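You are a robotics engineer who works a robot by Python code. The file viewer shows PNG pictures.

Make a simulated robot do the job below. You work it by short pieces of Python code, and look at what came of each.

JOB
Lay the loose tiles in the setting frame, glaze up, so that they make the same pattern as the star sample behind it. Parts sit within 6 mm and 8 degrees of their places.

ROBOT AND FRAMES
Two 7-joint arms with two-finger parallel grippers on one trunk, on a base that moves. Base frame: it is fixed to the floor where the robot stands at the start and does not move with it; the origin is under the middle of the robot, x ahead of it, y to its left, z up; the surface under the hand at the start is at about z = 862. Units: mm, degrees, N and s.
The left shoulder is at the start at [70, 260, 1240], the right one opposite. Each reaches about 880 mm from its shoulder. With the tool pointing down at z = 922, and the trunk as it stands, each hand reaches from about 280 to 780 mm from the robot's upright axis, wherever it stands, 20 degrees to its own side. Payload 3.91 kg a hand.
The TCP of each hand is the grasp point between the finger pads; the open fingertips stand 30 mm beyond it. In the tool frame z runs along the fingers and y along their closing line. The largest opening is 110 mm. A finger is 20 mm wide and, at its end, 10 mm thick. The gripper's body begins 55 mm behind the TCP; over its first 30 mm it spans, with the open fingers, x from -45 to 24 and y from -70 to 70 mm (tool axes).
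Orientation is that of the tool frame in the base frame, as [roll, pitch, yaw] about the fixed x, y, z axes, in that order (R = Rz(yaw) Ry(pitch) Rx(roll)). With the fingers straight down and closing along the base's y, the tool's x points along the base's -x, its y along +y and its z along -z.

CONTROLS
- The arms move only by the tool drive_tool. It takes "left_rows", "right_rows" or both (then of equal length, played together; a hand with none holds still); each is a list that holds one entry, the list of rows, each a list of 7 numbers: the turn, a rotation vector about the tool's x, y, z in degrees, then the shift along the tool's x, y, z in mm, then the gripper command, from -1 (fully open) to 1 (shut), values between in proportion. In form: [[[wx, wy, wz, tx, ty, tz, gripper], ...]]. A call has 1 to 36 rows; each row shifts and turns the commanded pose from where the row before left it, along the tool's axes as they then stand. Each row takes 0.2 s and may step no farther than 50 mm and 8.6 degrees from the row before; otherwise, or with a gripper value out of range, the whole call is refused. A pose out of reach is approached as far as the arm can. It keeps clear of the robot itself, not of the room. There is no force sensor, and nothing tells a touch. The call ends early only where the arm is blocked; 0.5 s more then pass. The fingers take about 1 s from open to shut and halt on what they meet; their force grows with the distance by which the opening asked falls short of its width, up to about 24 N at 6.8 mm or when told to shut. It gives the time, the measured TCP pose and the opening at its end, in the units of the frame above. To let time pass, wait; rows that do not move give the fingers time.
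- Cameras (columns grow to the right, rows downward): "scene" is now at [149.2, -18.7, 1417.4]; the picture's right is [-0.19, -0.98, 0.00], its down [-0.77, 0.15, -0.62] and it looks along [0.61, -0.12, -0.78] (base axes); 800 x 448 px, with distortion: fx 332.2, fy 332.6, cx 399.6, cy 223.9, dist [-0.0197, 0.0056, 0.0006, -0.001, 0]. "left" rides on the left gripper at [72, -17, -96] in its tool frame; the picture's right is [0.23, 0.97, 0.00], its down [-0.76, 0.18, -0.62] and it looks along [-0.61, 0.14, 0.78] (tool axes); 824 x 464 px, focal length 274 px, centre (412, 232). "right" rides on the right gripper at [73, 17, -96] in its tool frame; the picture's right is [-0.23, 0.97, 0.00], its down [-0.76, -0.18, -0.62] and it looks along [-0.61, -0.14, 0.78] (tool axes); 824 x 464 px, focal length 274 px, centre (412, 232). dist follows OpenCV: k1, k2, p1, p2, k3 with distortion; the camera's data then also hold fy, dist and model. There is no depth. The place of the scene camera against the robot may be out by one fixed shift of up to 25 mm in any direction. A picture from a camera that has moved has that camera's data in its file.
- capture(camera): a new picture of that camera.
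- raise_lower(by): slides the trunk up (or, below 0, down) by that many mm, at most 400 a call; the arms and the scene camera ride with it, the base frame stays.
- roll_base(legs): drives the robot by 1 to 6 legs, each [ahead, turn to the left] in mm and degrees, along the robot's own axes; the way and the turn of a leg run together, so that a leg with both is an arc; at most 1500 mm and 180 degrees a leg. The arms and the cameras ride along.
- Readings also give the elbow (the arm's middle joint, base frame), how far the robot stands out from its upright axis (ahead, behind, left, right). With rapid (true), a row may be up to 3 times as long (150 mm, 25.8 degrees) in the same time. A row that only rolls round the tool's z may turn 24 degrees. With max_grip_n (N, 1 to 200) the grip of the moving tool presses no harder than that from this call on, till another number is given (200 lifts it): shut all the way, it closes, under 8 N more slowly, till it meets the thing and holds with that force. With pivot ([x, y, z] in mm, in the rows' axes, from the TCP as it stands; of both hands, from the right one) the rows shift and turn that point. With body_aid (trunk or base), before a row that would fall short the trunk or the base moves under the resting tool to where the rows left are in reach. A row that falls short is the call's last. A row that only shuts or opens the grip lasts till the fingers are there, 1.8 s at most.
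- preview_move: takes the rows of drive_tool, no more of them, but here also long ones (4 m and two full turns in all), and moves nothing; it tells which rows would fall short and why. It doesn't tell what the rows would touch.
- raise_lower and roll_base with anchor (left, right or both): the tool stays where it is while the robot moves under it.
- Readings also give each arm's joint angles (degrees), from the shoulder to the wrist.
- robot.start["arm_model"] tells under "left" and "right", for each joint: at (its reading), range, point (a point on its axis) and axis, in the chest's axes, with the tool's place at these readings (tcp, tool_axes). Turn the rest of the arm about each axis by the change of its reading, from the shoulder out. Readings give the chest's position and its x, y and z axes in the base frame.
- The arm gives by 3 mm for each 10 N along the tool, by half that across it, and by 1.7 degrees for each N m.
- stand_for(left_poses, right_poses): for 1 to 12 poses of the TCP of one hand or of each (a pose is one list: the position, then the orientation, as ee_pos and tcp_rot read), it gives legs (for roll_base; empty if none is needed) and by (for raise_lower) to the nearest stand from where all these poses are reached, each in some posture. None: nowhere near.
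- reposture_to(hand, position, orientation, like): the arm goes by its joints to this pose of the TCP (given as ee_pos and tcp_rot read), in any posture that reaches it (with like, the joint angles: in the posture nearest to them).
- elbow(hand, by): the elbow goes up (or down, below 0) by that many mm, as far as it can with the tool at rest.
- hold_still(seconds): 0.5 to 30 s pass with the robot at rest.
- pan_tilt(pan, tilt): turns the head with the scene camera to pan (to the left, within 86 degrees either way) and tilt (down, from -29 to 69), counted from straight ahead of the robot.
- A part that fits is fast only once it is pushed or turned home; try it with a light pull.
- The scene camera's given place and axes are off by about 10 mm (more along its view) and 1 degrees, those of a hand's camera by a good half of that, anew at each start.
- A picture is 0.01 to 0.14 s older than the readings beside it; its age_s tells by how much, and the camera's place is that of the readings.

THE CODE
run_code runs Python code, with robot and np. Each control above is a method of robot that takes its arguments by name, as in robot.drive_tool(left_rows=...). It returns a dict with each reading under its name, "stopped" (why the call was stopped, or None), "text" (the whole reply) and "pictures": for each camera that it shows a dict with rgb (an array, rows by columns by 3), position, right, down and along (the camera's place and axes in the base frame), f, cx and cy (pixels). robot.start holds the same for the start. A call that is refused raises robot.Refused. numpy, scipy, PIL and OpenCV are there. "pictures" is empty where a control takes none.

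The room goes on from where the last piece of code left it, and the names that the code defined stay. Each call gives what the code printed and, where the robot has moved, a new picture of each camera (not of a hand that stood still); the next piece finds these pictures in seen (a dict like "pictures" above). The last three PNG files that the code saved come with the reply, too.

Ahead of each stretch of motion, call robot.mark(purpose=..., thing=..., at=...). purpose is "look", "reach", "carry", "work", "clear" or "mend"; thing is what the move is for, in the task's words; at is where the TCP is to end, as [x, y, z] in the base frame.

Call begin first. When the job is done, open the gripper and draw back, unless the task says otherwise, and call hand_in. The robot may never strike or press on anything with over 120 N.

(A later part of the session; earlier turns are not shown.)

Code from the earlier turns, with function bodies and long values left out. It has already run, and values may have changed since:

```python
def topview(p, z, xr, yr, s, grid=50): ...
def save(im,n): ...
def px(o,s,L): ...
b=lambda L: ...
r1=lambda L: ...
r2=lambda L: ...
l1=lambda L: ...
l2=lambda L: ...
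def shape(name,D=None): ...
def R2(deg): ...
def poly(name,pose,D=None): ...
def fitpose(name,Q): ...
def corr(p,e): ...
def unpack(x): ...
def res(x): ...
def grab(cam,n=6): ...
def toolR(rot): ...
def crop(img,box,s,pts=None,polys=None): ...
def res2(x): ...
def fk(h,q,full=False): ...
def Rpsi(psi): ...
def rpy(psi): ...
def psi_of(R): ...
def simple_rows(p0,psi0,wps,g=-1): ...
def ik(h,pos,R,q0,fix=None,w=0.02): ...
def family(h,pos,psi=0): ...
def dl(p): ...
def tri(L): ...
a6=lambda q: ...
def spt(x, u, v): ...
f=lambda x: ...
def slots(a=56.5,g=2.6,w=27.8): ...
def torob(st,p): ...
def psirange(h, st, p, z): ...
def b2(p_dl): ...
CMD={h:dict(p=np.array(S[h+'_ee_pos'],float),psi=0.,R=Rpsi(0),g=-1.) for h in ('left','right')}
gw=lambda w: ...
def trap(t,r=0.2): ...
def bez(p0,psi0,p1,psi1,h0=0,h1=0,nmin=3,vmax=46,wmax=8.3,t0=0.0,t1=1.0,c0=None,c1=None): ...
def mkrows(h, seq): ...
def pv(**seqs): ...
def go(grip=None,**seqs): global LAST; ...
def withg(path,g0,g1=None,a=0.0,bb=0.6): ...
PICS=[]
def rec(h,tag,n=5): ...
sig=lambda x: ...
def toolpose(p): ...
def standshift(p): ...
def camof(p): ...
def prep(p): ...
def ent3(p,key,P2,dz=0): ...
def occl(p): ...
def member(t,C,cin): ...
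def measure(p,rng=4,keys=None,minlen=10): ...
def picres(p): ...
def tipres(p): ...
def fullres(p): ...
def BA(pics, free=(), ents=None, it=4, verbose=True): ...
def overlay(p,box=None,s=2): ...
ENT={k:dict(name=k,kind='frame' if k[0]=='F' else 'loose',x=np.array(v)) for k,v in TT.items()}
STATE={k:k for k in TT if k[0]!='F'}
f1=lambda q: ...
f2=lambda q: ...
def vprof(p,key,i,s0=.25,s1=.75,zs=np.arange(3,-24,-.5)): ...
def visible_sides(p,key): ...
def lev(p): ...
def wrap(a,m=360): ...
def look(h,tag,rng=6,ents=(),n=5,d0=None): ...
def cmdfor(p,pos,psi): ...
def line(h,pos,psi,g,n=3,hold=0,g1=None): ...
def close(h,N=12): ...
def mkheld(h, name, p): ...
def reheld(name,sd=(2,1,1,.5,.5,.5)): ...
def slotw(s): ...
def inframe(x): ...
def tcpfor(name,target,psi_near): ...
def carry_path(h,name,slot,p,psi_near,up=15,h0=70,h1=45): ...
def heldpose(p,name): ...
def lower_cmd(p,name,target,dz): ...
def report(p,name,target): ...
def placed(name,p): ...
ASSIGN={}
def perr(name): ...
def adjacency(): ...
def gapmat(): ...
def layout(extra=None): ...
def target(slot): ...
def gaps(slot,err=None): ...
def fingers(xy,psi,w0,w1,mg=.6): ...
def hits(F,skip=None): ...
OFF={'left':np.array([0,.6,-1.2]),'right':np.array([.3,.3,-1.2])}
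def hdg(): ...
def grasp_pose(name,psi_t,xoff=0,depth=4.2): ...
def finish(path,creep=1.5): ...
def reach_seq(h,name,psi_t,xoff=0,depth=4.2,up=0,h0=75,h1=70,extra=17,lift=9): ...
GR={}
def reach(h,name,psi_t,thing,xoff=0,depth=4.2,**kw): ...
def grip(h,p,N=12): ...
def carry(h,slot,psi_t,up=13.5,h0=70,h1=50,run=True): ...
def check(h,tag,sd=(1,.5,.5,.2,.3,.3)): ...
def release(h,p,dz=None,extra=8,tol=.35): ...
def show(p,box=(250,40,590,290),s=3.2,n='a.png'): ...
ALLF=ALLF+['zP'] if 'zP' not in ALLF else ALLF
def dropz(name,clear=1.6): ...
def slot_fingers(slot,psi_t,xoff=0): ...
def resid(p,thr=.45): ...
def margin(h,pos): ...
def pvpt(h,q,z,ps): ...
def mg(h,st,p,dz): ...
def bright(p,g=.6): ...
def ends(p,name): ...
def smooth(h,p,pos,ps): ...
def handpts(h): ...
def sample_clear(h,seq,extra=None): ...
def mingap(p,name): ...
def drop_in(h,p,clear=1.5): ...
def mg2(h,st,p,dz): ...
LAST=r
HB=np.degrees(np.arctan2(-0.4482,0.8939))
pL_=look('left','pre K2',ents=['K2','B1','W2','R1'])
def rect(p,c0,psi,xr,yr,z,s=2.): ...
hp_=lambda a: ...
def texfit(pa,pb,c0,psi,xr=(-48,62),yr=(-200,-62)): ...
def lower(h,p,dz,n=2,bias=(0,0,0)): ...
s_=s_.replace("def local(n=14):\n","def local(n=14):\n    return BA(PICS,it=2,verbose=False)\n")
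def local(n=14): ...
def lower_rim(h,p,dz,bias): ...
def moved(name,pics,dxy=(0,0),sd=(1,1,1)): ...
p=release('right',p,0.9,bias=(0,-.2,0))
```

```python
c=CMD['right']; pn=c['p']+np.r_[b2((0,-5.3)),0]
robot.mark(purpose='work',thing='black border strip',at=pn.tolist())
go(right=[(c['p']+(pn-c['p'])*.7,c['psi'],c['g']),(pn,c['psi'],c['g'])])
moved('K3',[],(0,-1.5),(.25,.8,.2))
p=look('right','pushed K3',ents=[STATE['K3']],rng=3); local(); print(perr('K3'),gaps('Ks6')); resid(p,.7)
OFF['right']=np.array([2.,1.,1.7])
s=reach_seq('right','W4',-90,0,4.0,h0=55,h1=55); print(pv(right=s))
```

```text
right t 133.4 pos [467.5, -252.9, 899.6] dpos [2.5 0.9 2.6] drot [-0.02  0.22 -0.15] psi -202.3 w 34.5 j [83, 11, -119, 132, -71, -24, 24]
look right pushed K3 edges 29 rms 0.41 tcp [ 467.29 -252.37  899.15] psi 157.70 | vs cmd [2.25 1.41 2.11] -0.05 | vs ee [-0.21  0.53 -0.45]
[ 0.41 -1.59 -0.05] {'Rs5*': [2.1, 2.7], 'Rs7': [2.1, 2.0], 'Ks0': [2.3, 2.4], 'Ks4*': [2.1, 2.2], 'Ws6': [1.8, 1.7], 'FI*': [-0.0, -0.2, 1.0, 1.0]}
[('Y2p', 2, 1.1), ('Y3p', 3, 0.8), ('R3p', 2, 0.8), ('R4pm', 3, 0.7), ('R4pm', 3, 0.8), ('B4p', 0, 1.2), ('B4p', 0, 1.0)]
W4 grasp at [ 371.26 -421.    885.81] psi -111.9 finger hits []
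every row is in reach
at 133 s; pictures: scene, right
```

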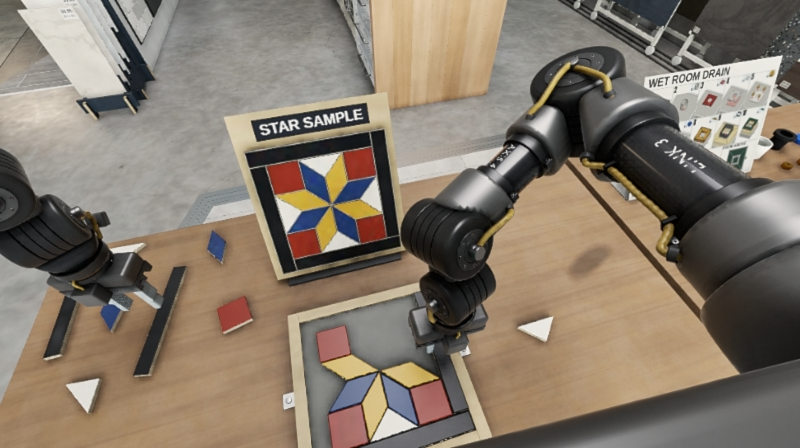

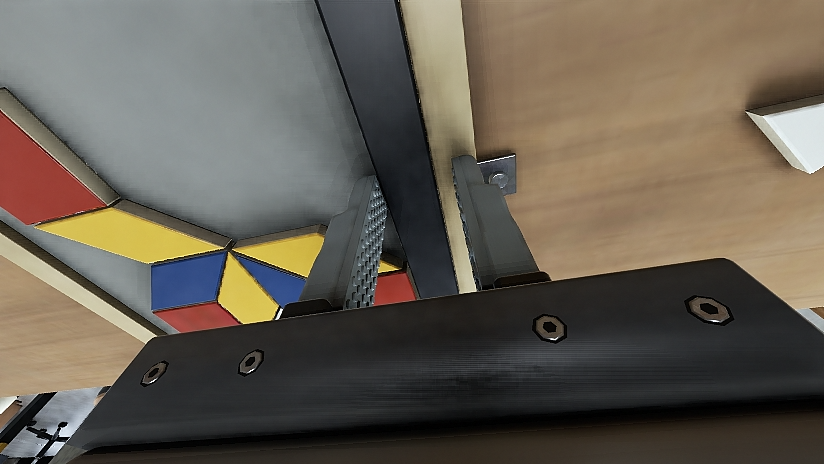

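```python
s_=open('act.py').read()
s_=s_.replace("extra=17,lift=9,bow=(0,0)):","extra=17,lift=9,bow=(0,0),side=None):")
s_=s_.replace("pos=pos-OFF[h]+[0,0,up]; c=CMD[h]; pre=[(c['p']+[0,0,lift],c['psi'],c['g'])] if lift else []","pos=pos-OFF[h]+[0,0,up]; c=dict(CMD[h]); pre=[]\n    if side is not None: c['p']=c['p']+np.r_[b2(side),0]; pre=[(c['p']+[0,0,1],c['psi'],c['g'])]\n    pre+=[(c['p']+[0,0,lift],c['psi'],c['g'])] if lift else []")
s_=s_.replace("elif np.abs(d).max()>.6 or abs(sc-c['psi'])>.6: s=[(pc,sc,c['g']),(pc,sc,1.)]","elif np.abs(d[:2]).max()>1.6 or abs(d[2])>.8 or abs(sc-c['psi'])>1.5: pc[2]-=.35*d[2] if d[2]>0 else .15*d[2]; s=[(pc,sc,c['g']),(pc,sc,1.)]")
open('act.py','w').write(s_); exec(s_)
p=reach('right','W4',-90,'white triangle tile',depth=4.0,h0=55,h1=55,side=(0,2.5))
p=grip('right',p)
p=carry('right','Ws6',-180,up=13,h0=60); resid(p,.8); show(p,(130,0,650,300),2.4)
```

```text
W4 grasp at [ 371.26 -421.    885.81] psi -111.9 finger hits []
  sample clearance 143.9
right t 137.4 pos [371.4, -422.3, 885.4] dpos [ 2.1 -0.3  1.3] drot [-0.13 -0.06 -0.35] psi -111.9 w 55.1 j [81, 52, -121, 136, -66, -31, -106]
look right at W4 edges 3 rms 0.05 tcp [ 371.36 -422.84  886.51] psi -112.11 | vs cmd [ 2.1  -0.84  2.4 ] -0.25 | vs ee [-0.04 -0.54  1.11]
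  to do (hand axes) [-0.74 -0.3  -0.7   0.19]
right t 138.7 pos [371.5, -422.1, 885.0] dpos [ 2.2 -0.1  0.9] drot [-0.13 -0.06 -0.35] psi -111.9 w 36.7 j [81, 52, -121, 136, -66, -31, -106]
  held [  -0.94   -0.12 -179.67  -25.57    0.07    0.24] edges [0, 1, 2] rms 0.13 vs cmd [ 2.2  -0.63  1.2 ]
  sample clearance 162.7
right t 140.7 pos [401.7, -355.3, 934.8] dpos [ -62.9 -142.9   26.1] drot [ 0.39  0.25 55.86] psi -202.6 w 36.7 j [102, 22, -146, 144, -45, -30, -47]
look right hover W4 edges 10 rms 0.63 tcp [ 401.85 -355.93  935.29] psi -146.66 | vs cmd [ -62.72 -143.5    26.56] 55.90 | vs ee [ 0.15 -0.63  0.49]
W4 err in frame [  -6.15 -157.97   56.53] height above seat 37.80 in hand [  -0.58    0.1  -179.06  -25.69    0.31   -0.03]
  target shift [-0.34 -1.3  -0.09] gaps {'Ys5*': [148.7, 96.2], 'Bs6': [131.9, 79.2], 'Ks6*': [-193.5, -119.0]} held edges [0, 1, 2]
  fingers over [] tips above glaze edge 33.5
[('R4pm', 1, 0.8), ('R4pm', 1, 1.0)]
at 141 s; pictures: scene, right, a.png
```

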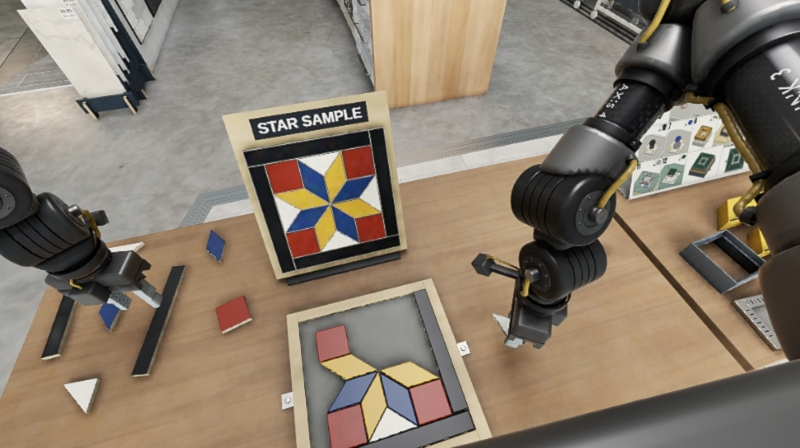

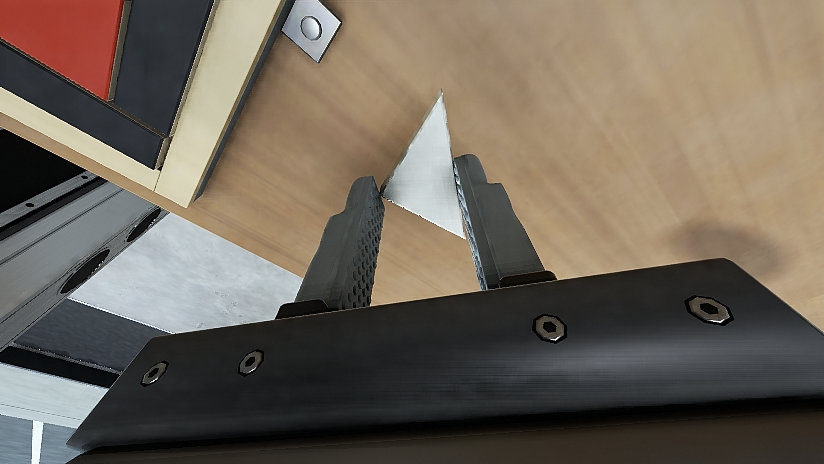

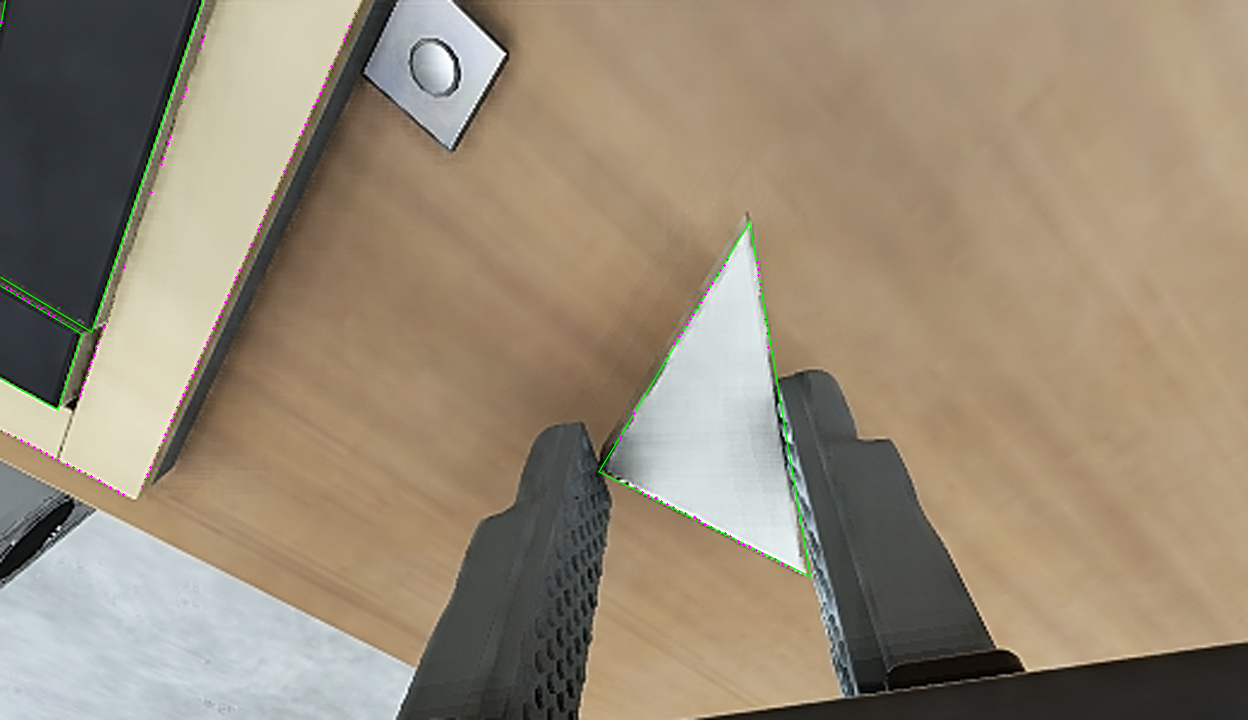

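```python
print(LAST['text'])
p['tag']='short W4'; t,pm=lev(p)
CMD['right']=dict(p=t-OFF['right'],psi=pm,R=Rpsi(pm),g=1.)
k=STATE['W4']; ENT[k]['x']=ENT[PICS[-2]['state']['W4']]['x'].copy(); ENT[k]['pri']=(ENT[k]['x'].copy(),np.array([.3,.2,.15,.2,.2,.2]))
for bw,h0,h1 in (((60,20),-10,20),((90,20),-10,20),((40,20),-15,15)):
    print(carry('right','Ws6',-180,up=13,h0=h0,h1=h1,bow=bw,dry=True))
```

```text
time: 140.7
left_ee_pos: [838.4, 131.0, 941.1]
left_tcp_rot: [-179.9, 0.1, -32.5]
left_width: 43.6
left_joint angles: [98.8, 50.4, -124.5, 107.6, -62.0, -2.6, -41.1]
left_elbow: [787.9, 330.2, 1318.6]
right_ee_pos: [401.7, -355.3, 934.8]
right_tcp_rot: [-179.6, 0.2, 33.3]
right_width: 36.7
right_joint angles: [102.5, 22.4, -146.2, 144.0, -45.0, -29.7, -47.1]
right_elbow: [454.7, -535.9, 1345.0]
right hand out of reach, approached as far as the arm can: row 7 (row 7: joint 3, 4 at its end (1 is at the shoulder); short by 17.0 mm and 5.0 degrees)
right joints allow a turn about the tool's z of: [220.0, -120.0]
trunk travel left (down, up): [-805.0, 135.0]
robot x, y, heading: [252.2, -3.6, -26.3]
stands out: [568.0, 284.0, 616.0, 466.0]
chest position: [249.5, -0.6, 1297.5]
chest axes: [[0.8939, -0.4482, -0.0002], [0.4482, 0.8939, 0.001], [-0.0003, -0.0009, 1.0]]
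head pan, tilt: [-10.8, 51.4]
  sample clearance 147.4
(11, 'every row is in reach')
  sample clearance 137.6
(11, 'every row is in reach')
  sample clearance 152.1
(11, 'every row is in reach')
at 141 s; pictures: scene
```

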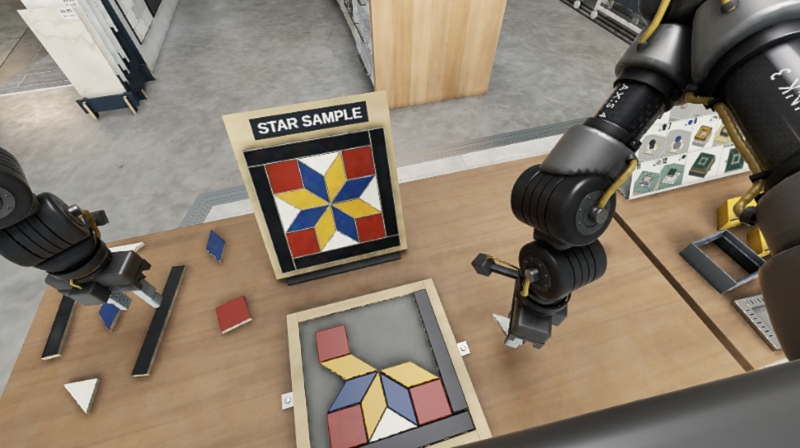

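```python
p=carry('right','Ws6',-180,up=20,h0=-10,h1=15,bow=(85,15)); resid(p,.8); show(p,(130,0,650,300),2.4)
```

```text
sample clearance 140.4
right t 143.6 pos [466.6, -210.4, 914.9] dpos [ 2.   2.  -0.8] drot [ 0.08  0.18 -0.02] psi -202.6 w 36.7 j [92, -2, -126, 133, -61, -22, 34]
look right hover W4 edges 35 rms 0.49 tcp [ 466.12 -210.08  914.74] psi 157.37 | vs cmd [ 1.5   2.35 -1.  ] -0.06 | vs ee [-0.48  0.32 -0.16]
W4 err in frame [-1.53  0.72  0.6 ] height above seat 17.19 in hand [  -0.51    0.21 -179.01  -25.68    0.32   -0.11]
  target shift [-0.35 -1.32 -0.09] gaps {'Ys5*': [0.6, 0.3], 'Bs6': [2.5, 1.7], 'Ks6*': [2.1, 2.8]} held edges [0, 1, 2]
  fingers over ['K3', 'Y4'] tips above glaze edge 12.9
[('Y2p', 2, 0.9), ('R3p', 2, 1.5), ('R3p', 2, 1.4), ('R4pm', 1, 0.9), ('B4p', 1, 0.9), ('B4p', 1, 1.1), ('K4p', 0, 1.5), ('K4p', 0, 1.4)]
at 144 s; pictures: scene, right, a.png
```

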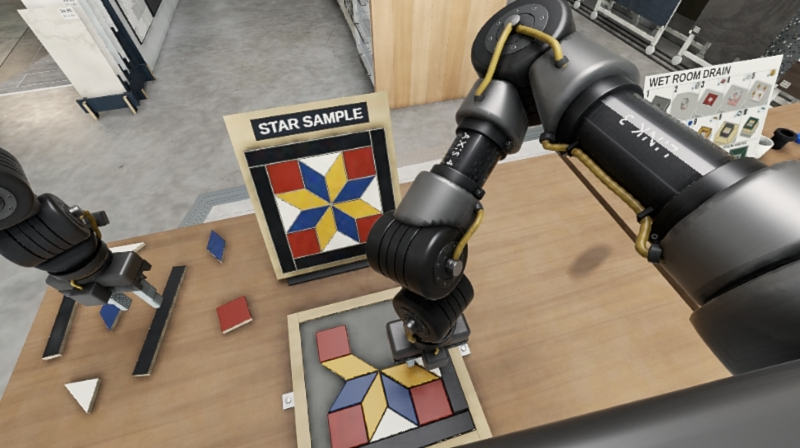

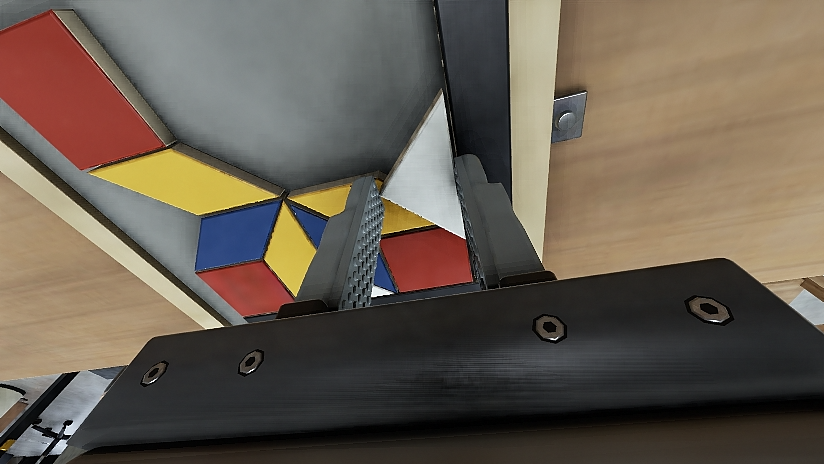

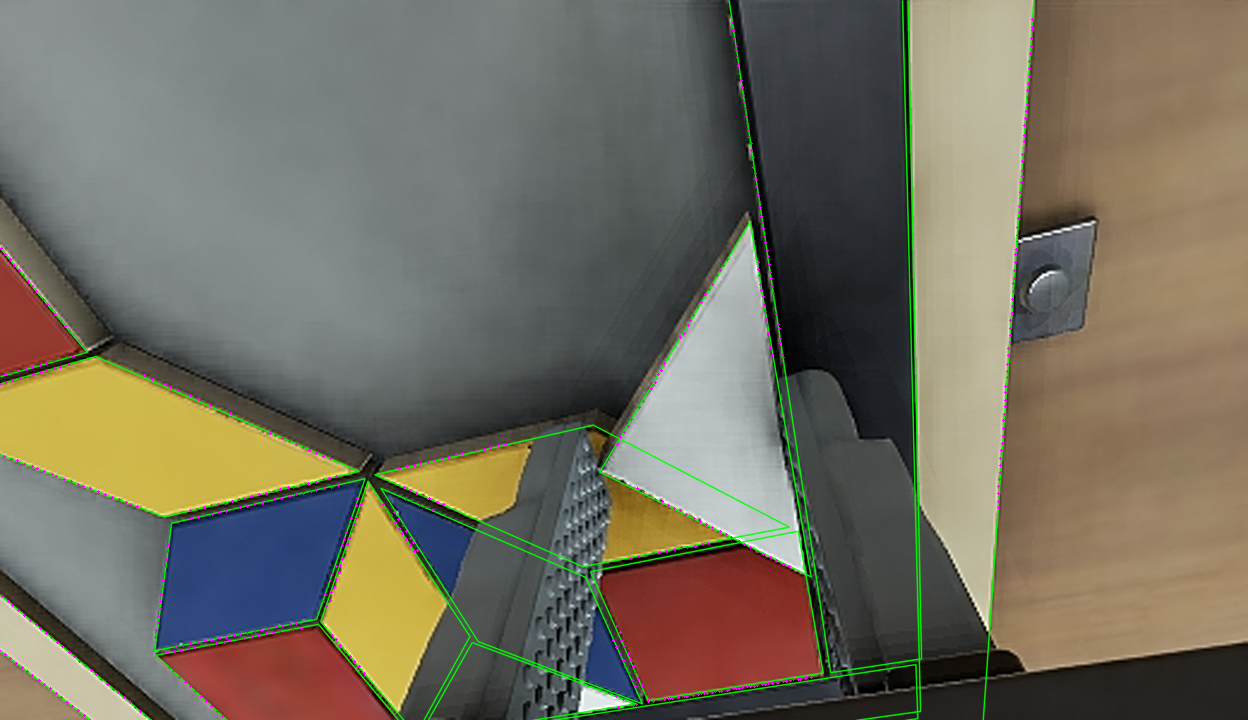

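```python
ph=[q for q in PICS if q['tag']=='held W4'][-1]
for q in (ph,p): k=q['state']['W4']; print(ENT[k]['x'],[(o[1],round(float(r),2)) for r,o in zip(picres(q)*q['_s'],q['obs']) if o[0]==k])
save(np.hstack([overlay(q,(372,80,480,250),6) for q in (ph,p)]),'a.png')
```

```text
[  -0.94   -0.12 -179.67  -25.57    0.07    0.24] [(0, -0.17), (0, -0.04), (1, -0.21), (1, -0.03), (2, -0.16), (2, 0.03)]
[  -0.51    0.21 -179.01  -25.68    0.32   -0.11] [(0, -0.59), (0, 0.27), (1, -0.4), (1, 0.16), (2, 0.16), (2, -0.36)]
at 144 s; pictures: a.png
```

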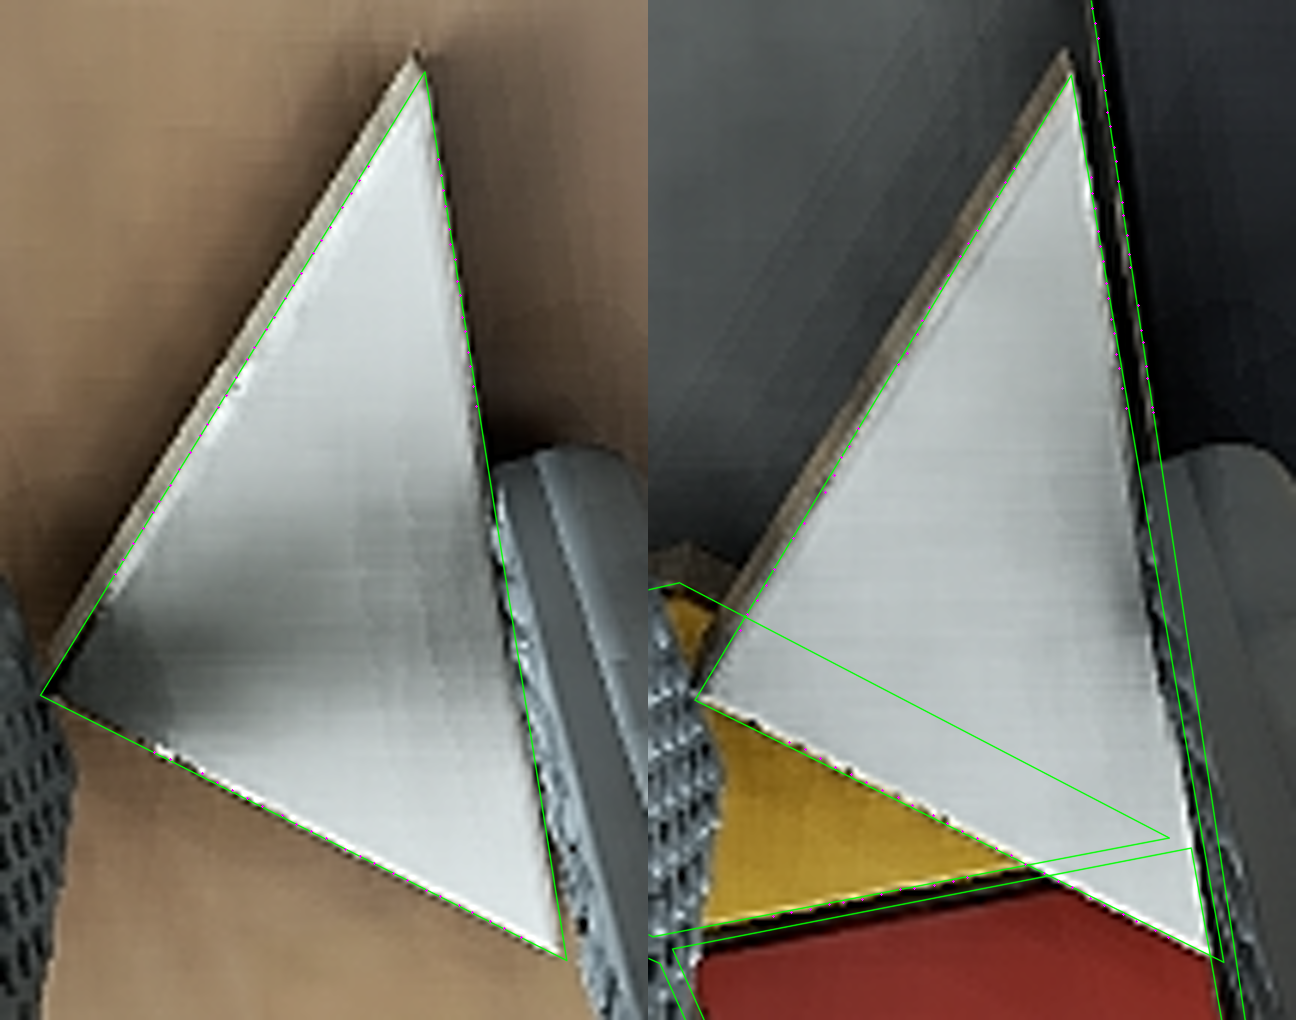

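```python
k=ph['state']['W4']; STATE['W4']=k
for q in PICS:
    if q['state'].get('W4','').startswith('W4h'): q['state']['W4']=k; measure(q,2)
ENT[k]['pri'][0][2]=-180; ENT[k]['pri'][1][:3]=[3,.2,.25]
s_=open('act.py').read()
s_=s_.replace("k=STATE[name] if name[0]=='K' else reheld(name,sd); p=look(h,tag+' '+name,ents=[k]); local()","k=STATE[name]; p=look(h,tag+' '+name,rng=4); local(); p['own']=[r for r,o in zip(picres(p)*p['_s'],p['obs']) if o[0]==k]; print('  own resid',np.round(p['own'],1))")
s_=s_.replace("th=wrap(x[2]-ps); x0=np.array([-xoff,-.4 if h=='left' else 0,th,","th=wrap(x[2]-ps); x0=np.array([-xoff,-.35 if h=='left' else 0.03,th,").replace("np.array([3,2,2,1,.4,.4])","np.array([3,.2,.25,1,.3,.3])")
open('act.py','w').write(s_); exec(s_)
def drop_in(h,p,clear=1.5,bias=(0,0,0)):
    name=GR[h][0]; p=lower(h,p,dropz(name,clear+.1),bias=bias)
    ok=mingap(p,name)>.1 and len(p['own'])>=4 and np.median(np.abs(p['own']))<.5
    if not ok: print('NOT RELEASED'); return p
    return release(h,p,dropz(name,clear),bias=bias)
local(); print(ENT[k]['x']); report(p,'W4',target('Ws6'))
p=drop_in('right',p); resid(p,.8); show(p,(130,0,650,300),2.4)
```

```text
[  -0.86   -0.08 -179.61  -25.66    0.2     0.24]
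W4 err in frame [-1.16  1.    0.  ] height above seat 17.19 in hand [  -0.86   -0.08 -179.61  -25.66    0.2     0.24]
right t 144.6 pos [468.7, -211.8, 904.5] dpos [3.4 2.  0. ] drot [ 0.08  0.18 -0.02] psi -202.6 w 36.7 j [90, -1, -126, 132, -61, -23, 32]
look right down W4 edges 32 rms 0.36 tcp [ 467.43 -211.17  903.89] psi 157.39 | vs cmd [ 2.12  2.62 -0.59] -0.03 | vs ee [-1.27  0.63 -0.61]
  own resid [-0.4  0.1 -0.2  0.   0.1 -1.2]
W4 err in frame [0.37 0.43 0.12] height above seat 6.33 in hand [  -0.8    -0.03 -179.51  -25.7     0.31    0.09]
  target shift [-0.34 -1.3  -0.08] gaps {'Ys5*': [1.8, 1.9], 'Bs6': [1.9, 1.6], 'Ks6*': [2.1, 2.2]} held edges [0, 1, 2]
  fingers over ['K3', 'Y4'] tips above glaze edge 2.0
right t 145.4 pos [468.8, -211.8, 904.3] dpos [ 3.5  2.  -0.2] drot [ 0.12  0.28 -0.02] psi -202.6 w 45.8 j [90, -1, -126, 132, -61, -23, 32]
look right open W4 edges 32 rms 0.53 tcp [ 467.53 -211.15  903.78] psi 157.43 | vs cmd [ 2.22  2.64 -0.7 ] 0.01 | vs ee [-1.27  0.65 -0.52]
  PLACED W4 Ws6 [ 0.11 -0.44 -0.47] gaps {'Ys5*': [1.2, 1.8], 'Bs6': [1.6, 1.8], 'Ks6*': [2.9, 2.3]} edges [0, 1, 2] own rms 0.12
[('Y2p', 2, 1.1), ('R3p', 2, 1.1), ('R3p', 2, 1.0), ('Y4p', 2, 2.1), ('Y4p', 2, 2.5), ('B4p', 0, 1.0)]
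at 145 s; pictures: scene, right, a.png
```

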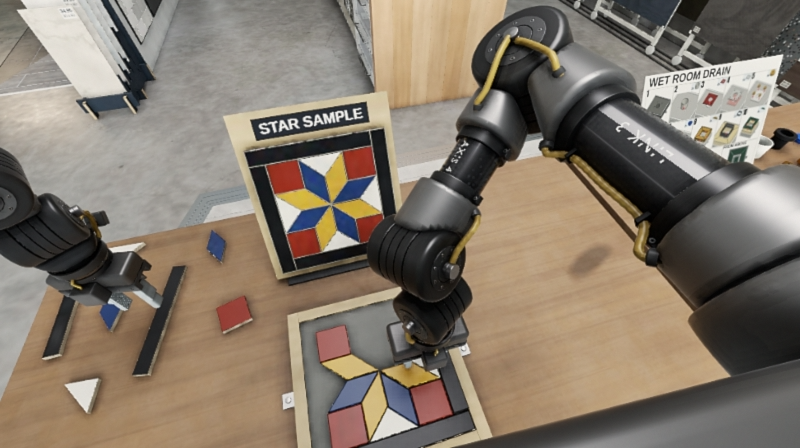

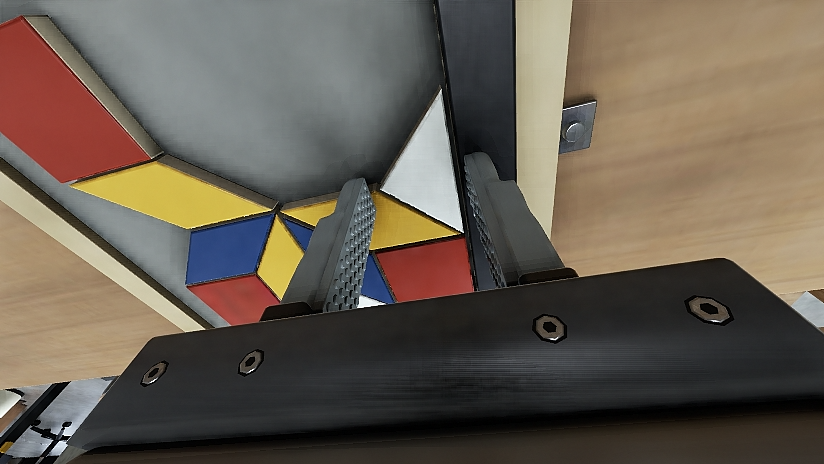

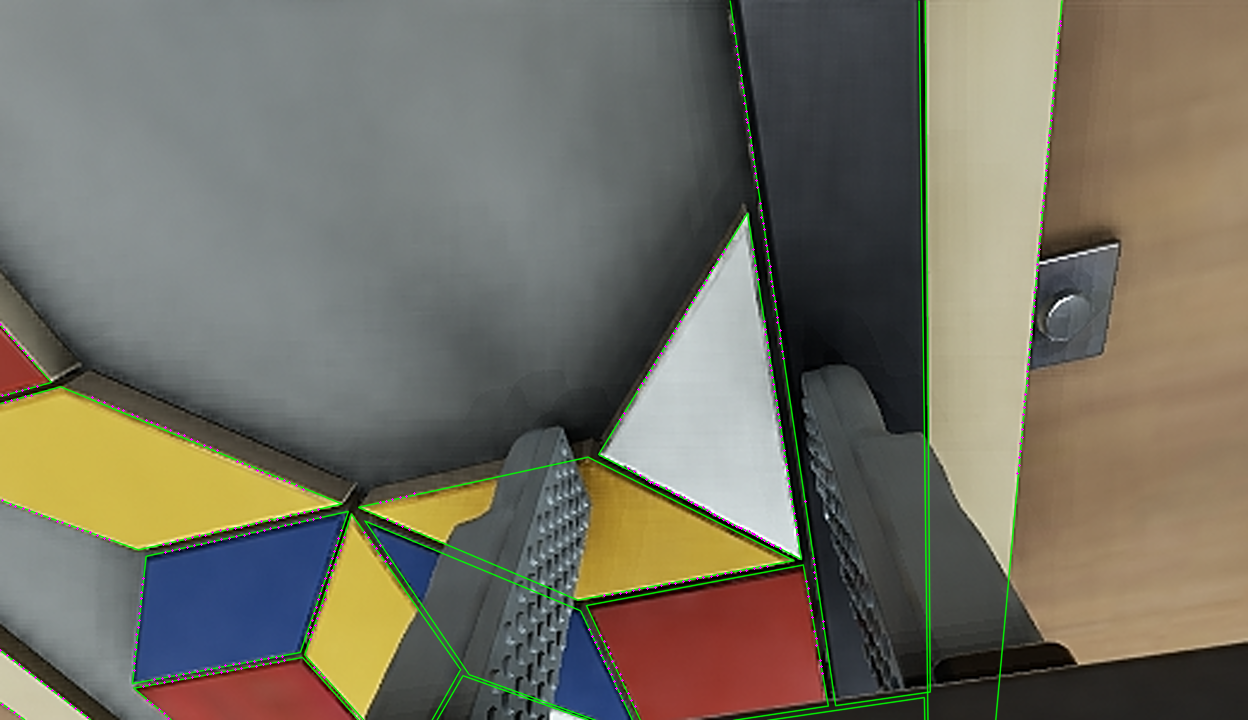

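```python
def shoulderD(h,seq):
    sh=np.r_[R2(HB)@[70,260 if h=='left' else -260]+[250,0],LAST['chest position'][2]-4]
    d=[np.linalg.norm(s_[0]+[0,0,190]-sh) for s_ in seq]; return round(min(d)),round(max(d))
s_=open('act.py').read()
s_=s_.replace("cl=sample_clear(h,s); print('  sample clearance',cl)","cl=sample_clear(h,s); print('  sample clearance',cl,'wrist-shoulder',shoulderD(h,s)); t=t if shoulderD(h,s)[0]>=298 else 'too near'")
s_=s_.replace("else None); print('  sample clearance',cl)","else None); print('  sample clearance',cl,'wrist-shoulder',shoulderD(h,s)); t=t if shoulderD(h,s)[0]>=298 else 'too near'")
open('act.py','w').write(s_); exec(s_)
c=CMD['right']; sr=[(c['p']+[0,0,9],c['psi'],c['g'])]+withg(bez(c['p']+[0,0,9],c['psi'],np.r_[b2((620,-330)),990],c['psi'],0,0,nmin=8,c0=c['p']+np.r_[b2((60,-20)),60]),c['g'])
pos,ps=grasp_pose('K2',-191,0,3.9); pc,sc=cmdfor(pL_,pos,ps); c=CMD['left']
sl=withg(finish(bez(c['p'],c['psi'],pc+[.3,-.6,.3],sc,-15,20,nmin=len(sr)-1)),c['g'])
print(len(sl),len(sr),pv(left=sl,right=sr),shoulderD('right',sr),sample_clear('right',sr))
GR['left']=('K2',-191,0,3.9,'black border strip')
robot.mark(purpose='reach',thing='black border strip',at=sl[-1][0].tolist())
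go(left=sl,right=sr)
p=look('left','at K2'); local(); pos,ps=grasp_pose('K2',-191,0,3.9); t,pm=lev(p); print(np.r_[R2(-ps)@(pos-t)[:2],pos[2]-t[2],wrap(ps-pm)])
p=grip('left',p,18); local(); print(ENT[STATE['K2']]['x']); resid(p,.7); show(p,(0,0,824,310),1.7)
```

```text
13 13 every row is in reach (327, 392) 140.8
left t 148.5 pos [840.8, 128.3, 886.1] dpos [-0.3  2.1  2.9] drot [0.03 0.22 0.2 ] psi -213.2 w 43.6 j [88, 48, -121, 100, -58, -7, -46]
right t 148.5 pos [455.6, -538.4, 989.5] dpos [ 5.6  0.8 -0.5] drot [ 0.12  0.28 -0.02] psi -202.6 w 45.8 j [106, 56, -125, 119, -67, -2, -34]
look left at K2 edges 49 rms 0.50 tcp [839.48 128.5  885.92] psi 147.00 | vs cmd [-1.66  2.27  2.74] 0.20 | vs ee [-1.32  0.2  -0.18]
[ 1.66 -0.96 -0.01  0.15]
left t 149.9 pos [839.4, 129.7, 884.6] dpos [-0.9  1.8  1.4] drot [0.03 0.22 0.05] psi -213.0 w 25.9 j [88, 49, -121, 101, -58, -7, -46]
  held [  -0.15   -0.24 -179.94  -25.89    0.01    0.04] edges [0, 2] rms 0.47 vs cmd [-1.96  2.07  2.54]
[  -0.15   -0.24 -179.94  -25.89    0.01    0.04]
[('B3p', 3, 0.9), ('Y2p', 1, 0.8), ('Y2p', 3, -0.8), ('Y2p', 3, -1.1), ('Y3p', 0, 0.8), ('R2p', 2, 0.8), ('Y4p', 1, 0.7), ('Y4p', 3, 0.9), ('W3p', 1, 0.7), ('B4p', 1, 1.1), ('B4p', 1, 0.9), ('FO', 1, -1.6), ('FO', 1, -1.6), ('FO', 2, -1.2), ('FO', 2, -0.8)]
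at 150 s; pictures: scene, right, left, a.png
```

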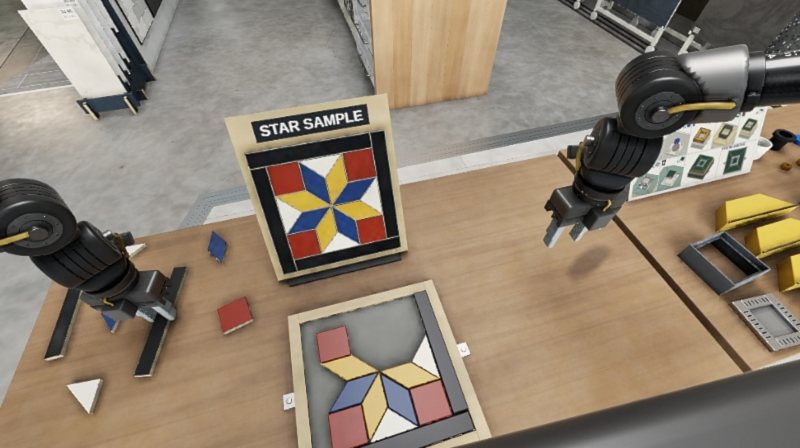

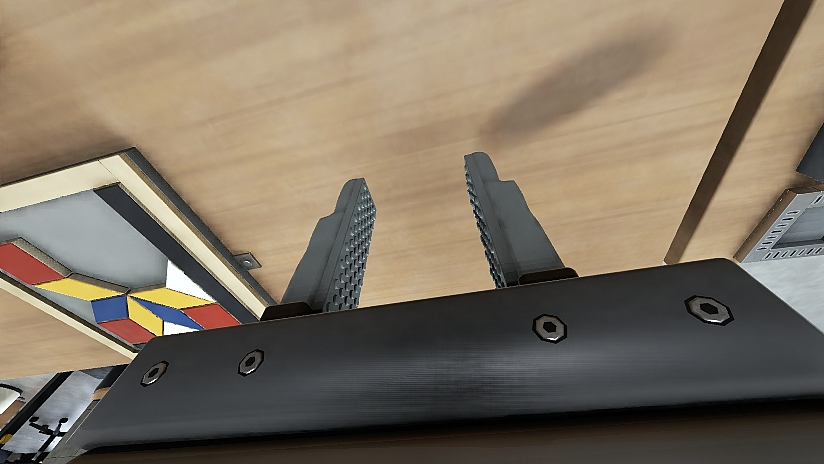

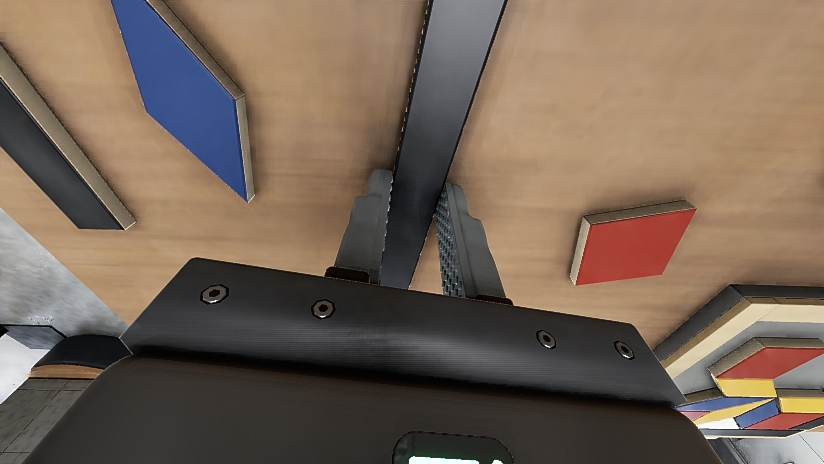

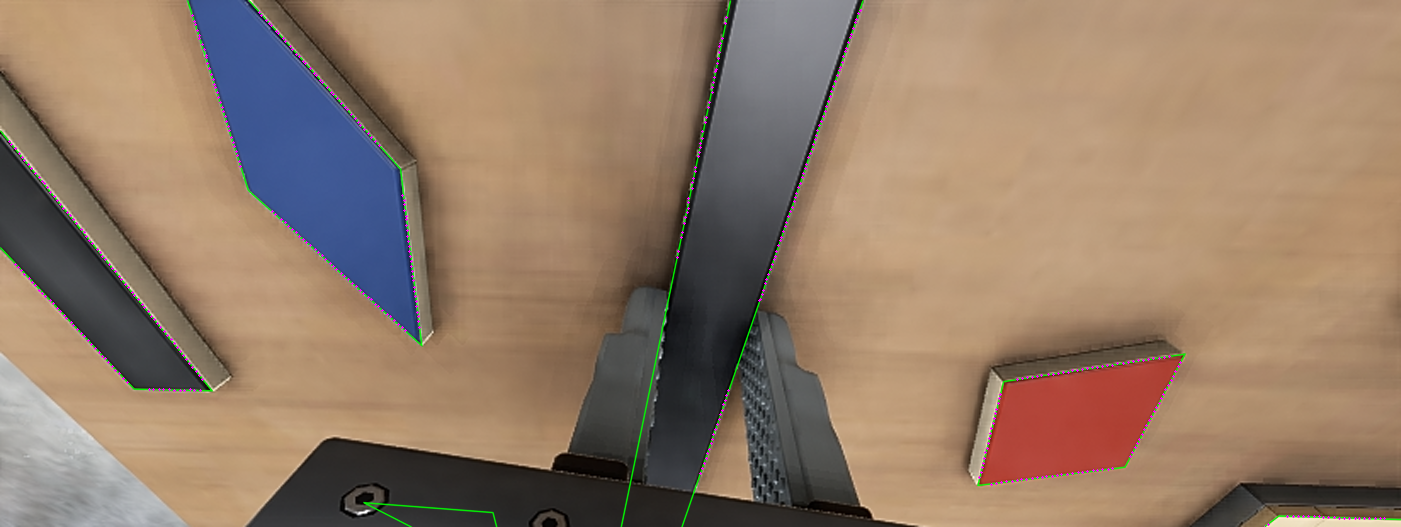

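```python
src=open('vis.py').read()
src=src.replace("            for av in aa: out.append","            vv=X[len(X)//2]-c['position']; sg*=1+4*np.clip((np.degrees(np.arctan2(np.hypot(*vv[:2]),-vv[2]))-54)/15,0,1)\n            for av in aa: out.append")
open('vis.py','w').write(src); exec(src)
for q in PICS: measure(q,2)
BA(PICS,ALLF,it=3); print({n:perr(n) for n in ASSIGN if ENT[STATE[n]]['kind']=='placed'})
t,pm=lev(p); hx=ENT[STATE['K2']]; x_=(R2(-pm)@(ENT['K2']['x'][:2]-t[:2]))[0]; print(x_,hx['x']); hx['pri'][0][0]=x_; hx['x'][0]=x_
OFF['left']=np.array([-1.,1.,2.3])
p=carry('left','Ks2',-180,up=14,h0=62,h1=45); resid(p,.7); ends(p,'K2'); save(overlay(bright(p,.75),(150,0,824,330),2.0),'a.png')
```

```text
rms px 0.19 n 3312 Mleft=[ 74.93 -18.19 -99.24   0.39   0.13   0.1    0.34]±[0.15 0.1  0.14 0.03 0.02 0.02 0.07] Mright=[ 64.52  14.2  -88.74   0.41   0.65   0.21   0.17]±[0.13 0.08 0.12 0.03 0.02 0.02 0.08] Es=[-3.32 19.11 -7.56  0.59 -0.34 -0.32]±[1.27 1.35 1.1  0.08 0.06 0.04] sR=[54.43]±[0.03] sD=[53.92]±[0.03] sT=[53.56]±[0.04] KL=[217.62]±[0.27] KW=[26.38]±[0.04] FO=[288.77]±[0.14] FI=[249.1]±[0.12] zT=[859.86]±[0.14] zF=[868.21]±[0.14] fw=[9.84]±[0.06] fo=[1.43]±[0.07] zP=[871.85]±[0.14]
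{'R3': array([-0.39, -0.35,  0.18]), 'Y3': array([ 0.34, -0.1 ,  0.82]), 'Y2': array([0.65, 0.25, 0.41]), 'B3': array([ 0.05, -0.28,  0.37]), 'K4': array([-0.56,  0.26,  0.15]), 'Y4': array([0.88, 0.52, 0.12]), 'R4': array([ 0.27, -0.78,  0.5 ]), 'B4': array([-1.79, -0.09,  0.24]), 'W3': array([-0.7 ,  0.69,  0.54]), 'R2': array([0.3 , 0.99, 0.19]), 'K3': array([ 0.35, -1.59, -0.04]), 'W4': array([ 0.15, -0.48, -0.46])}
0.01958435474008436 [  -0.15   -0.26 -179.94  -25.89    0.02    0.06]
  sample clearance 65.1 wrist-shoulder (310, 473)
left t 153.4 pos [524.9, -33.9, 911.8] dpos [-1.9  0.4  2.4] drot [ 0.15 -0.17  0.34] psi -202.1 w 25.9 j [85, -2, -122, 136, -71, -26, 50]
look left hover K2 edges 32 rms 0.72 tcp [524.99 -34.42 912.73] psi 158.10 | vs cmd [-1.81 -0.07  3.3 ] 0.24 | vs ee [ 0.09 -0.52  0.93]
  own resid []
K2 err in frame [-0.3  -1.23  0.24] height above seat 14.97 in hand [   0.02   -0.26 -179.94  -25.89    0.02    0.06]
  target shift [0.29 0.56 0.08] gaps {'Rs1*': [0.3, 0.2], 'Rs3*': [1.0, 0.8], 'Ks0': [2.1, 1.9], 'Ws2': [1.3, 1.3], 'Ks4*': [0.0, 0.1], 'FI*': [1.5, 2.7, 1.4, 1.5]} held edges []
  fingers over [] tips above glaze edge 10.9
[('Y3p', 2, -1.0), ('K3pm', 0, 1.6), ('K3pm', 0, 1.2), ('R4pm', 0, 1.6), ('R4pm', 0, 1.5), ('R4pm', 2, 0.7), ('R4pm', 2, 1.0), ('R4pm', 3, 1.7), ('R4pm', 3, 1.8), ('B4p', 0, 1.7), ('B4p', 1, 1.6), ('B4p', 1, 1.3), ('W4p', 1, 1.0), ('W4p', 1, 1.1)]
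  corner heights above seat [15.3 14.7 14.6 15.3]
at 153 s; pictures: scene, left, a.png
```

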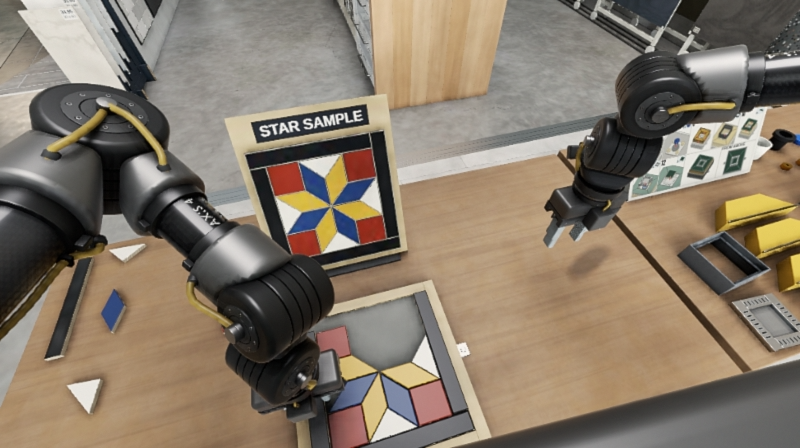

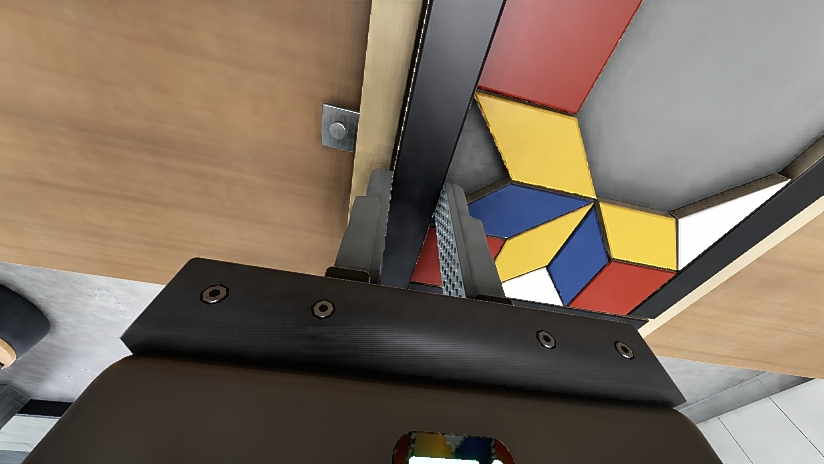

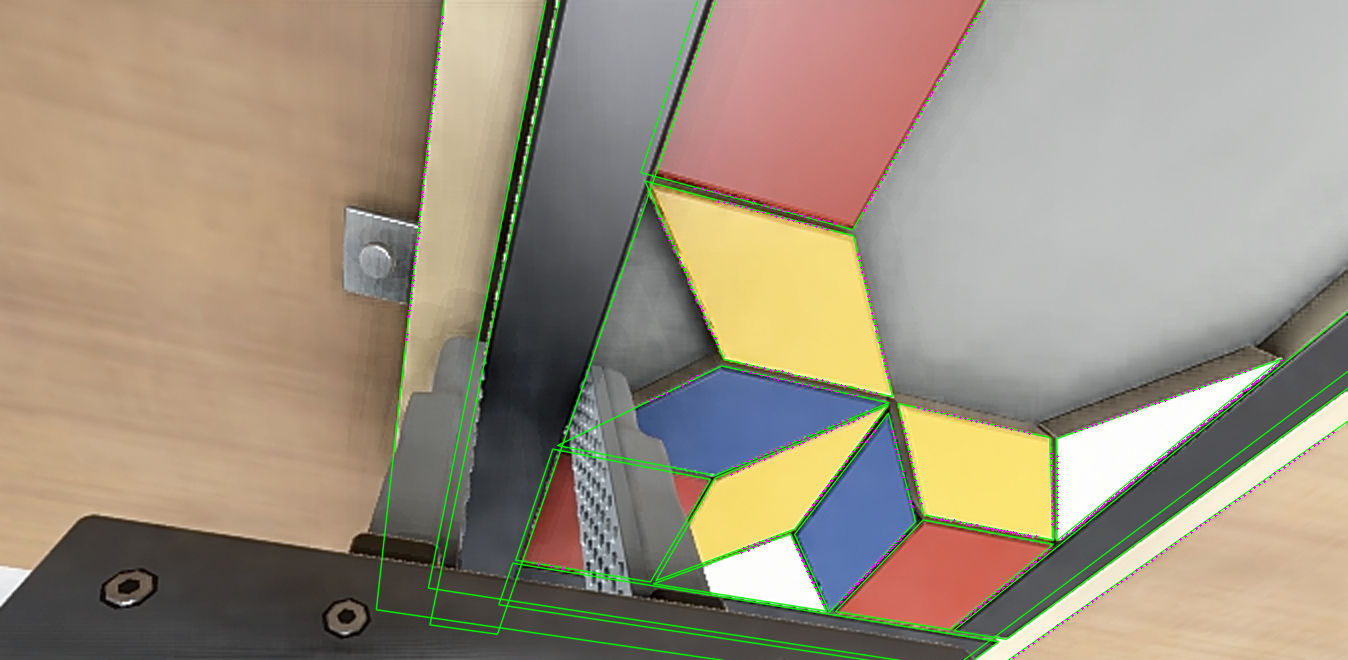

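```python
p=lower('left',p,6.9,bias=(0,.5,0)); ends(p,'K2')
def strip_ok(p,name):
    # the held strip's long edges must still lie where they were at the grip
    q=dict(p); q['tag']='held'; q['obs']=[]; k=STATE[name]; measure(q,2,keys=[k]); q.pop('_o',None)
    r=picres(q)*q['_s']; print('  strip edge check',[(o[1],round(float(v),1)) for o,v in zip(q['obs'],r)]); return r
strip_ok(p,'K2')
```

```text
left t 154.1 pos [528.9, -33.3, 904.6] dpos [ 1.2 -0.4  3.2] drot [ 0.28 -0.11  0.08] psi -202.4 w 25.9 j [84, -2, -122, 135, -71, -26, 48]
look left down K2 edges 31 rms 0.69 tcp [526.53 -32.79 904.74] psi 157.70 | vs cmd [-1.21  0.06  3.37] 0.08 | vs ee [-2.37  0.51  0.14]
  own resid []
K2 err in frame [ 0.5   0.85 -0.17] height above seat 6.99 in hand [   0.02   -0.26 -179.94  -25.89    0.02    0.06]
  target shift [0.29 0.57 0.08] gaps {'Rs1*': [1.6, 1.9], 'Rs3*': [3.2, 3.5], 'Ks0': [1.4, 1.4], 'Ws2': [2.0, 2.3], 'Ks4*': [2.9, 2.8], 'FI*': [0.2, -0.1, 2.3, 2.2]} held edges []
  fingers over [] tips above glaze edge 2.9
  corner heights above seat [7.2 6.9 6.8 7.1]
  strip edge check [(0, -0.1), (0, -0.2)]
at 154 s; pictures: scene, left
```

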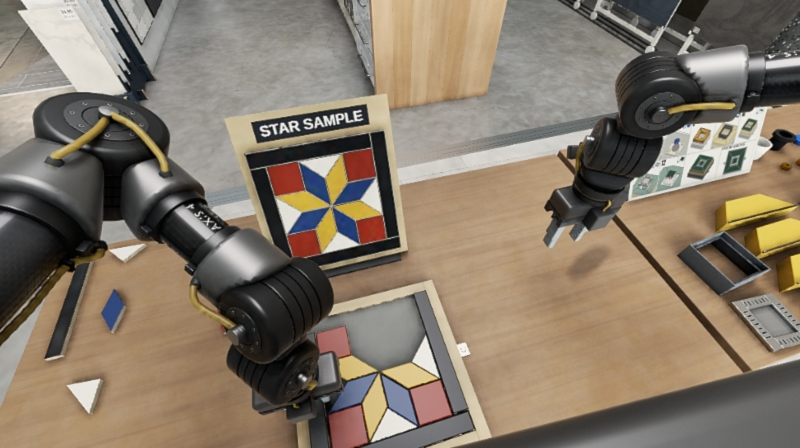

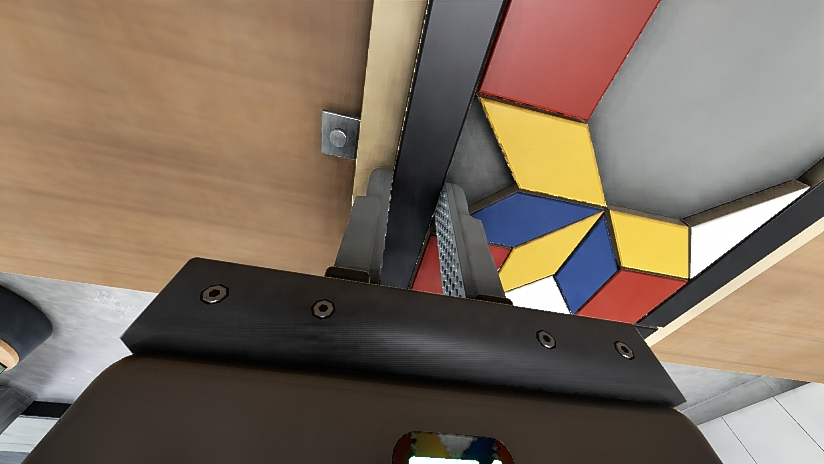

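```python
p=lower_rim('left',p,1.7,(0,-.35,0)); ends(p,'K2'); strip_ok(p,'K2')
```

```text
left t 155.1 pos [527.4, -33.8, 899.3] dpos [ 0.4 -0.1  3.2] drot [ 0.15 -0.17  0.06] psi -202.3 w 25.9 j [83, -2, -122, 134, -71, -27, 48]
look left down K2 edges 32 rms 0.69 tcp [526.2  -33.43 899.88] psi 157.78 | vs cmd [-0.81  0.31  3.77] 0.04 | vs ee [-1.2   0.37  0.58]
  own resid []
K2 err in frame [ 0.45  0.11 -0.09] height above seat 2.13 in hand [   0.02   -0.26 -179.94  -25.89    0.02    0.06]
  target shift [0.29 0.57 0.08] gaps {'Rs1*': [1.0, 1.2], 'Rs3*': [2.5, 2.6], 'Ks0': [1.4, 1.4], 'Ws2': [1.7, 1.9], 'Ks4*': [2.0, 1.9], 'FI*': [0.8, 0.8, 2.2, 2.2]} held edges []
  fingers over [] tips above glaze edge -2.0
  corner heights above seat [2.5 1.8 1.8 2.4]
Traceback (most recent call last):
  File "code86", line 2, in <module>
    p=lower_rim('left',p,1.7,(0,-.35,0)); ends(p,'K2'); strip_ok(p,'K2')
                                                        ~~~~~~~~^^^^^^^^
  File "code85", line 6, in strip_ok
    r=picres(q)*q['_s']; print('  strip edge check',[(o[1],round(float(v),1)) for o,v in zip(q['obs'],r)]); return r
      ~~~~~~~~~^~~~~~~~
ValueError: operands could not be broadcast together with shapes (0,) (64,)
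at 155 s; pictures: scene, left
```

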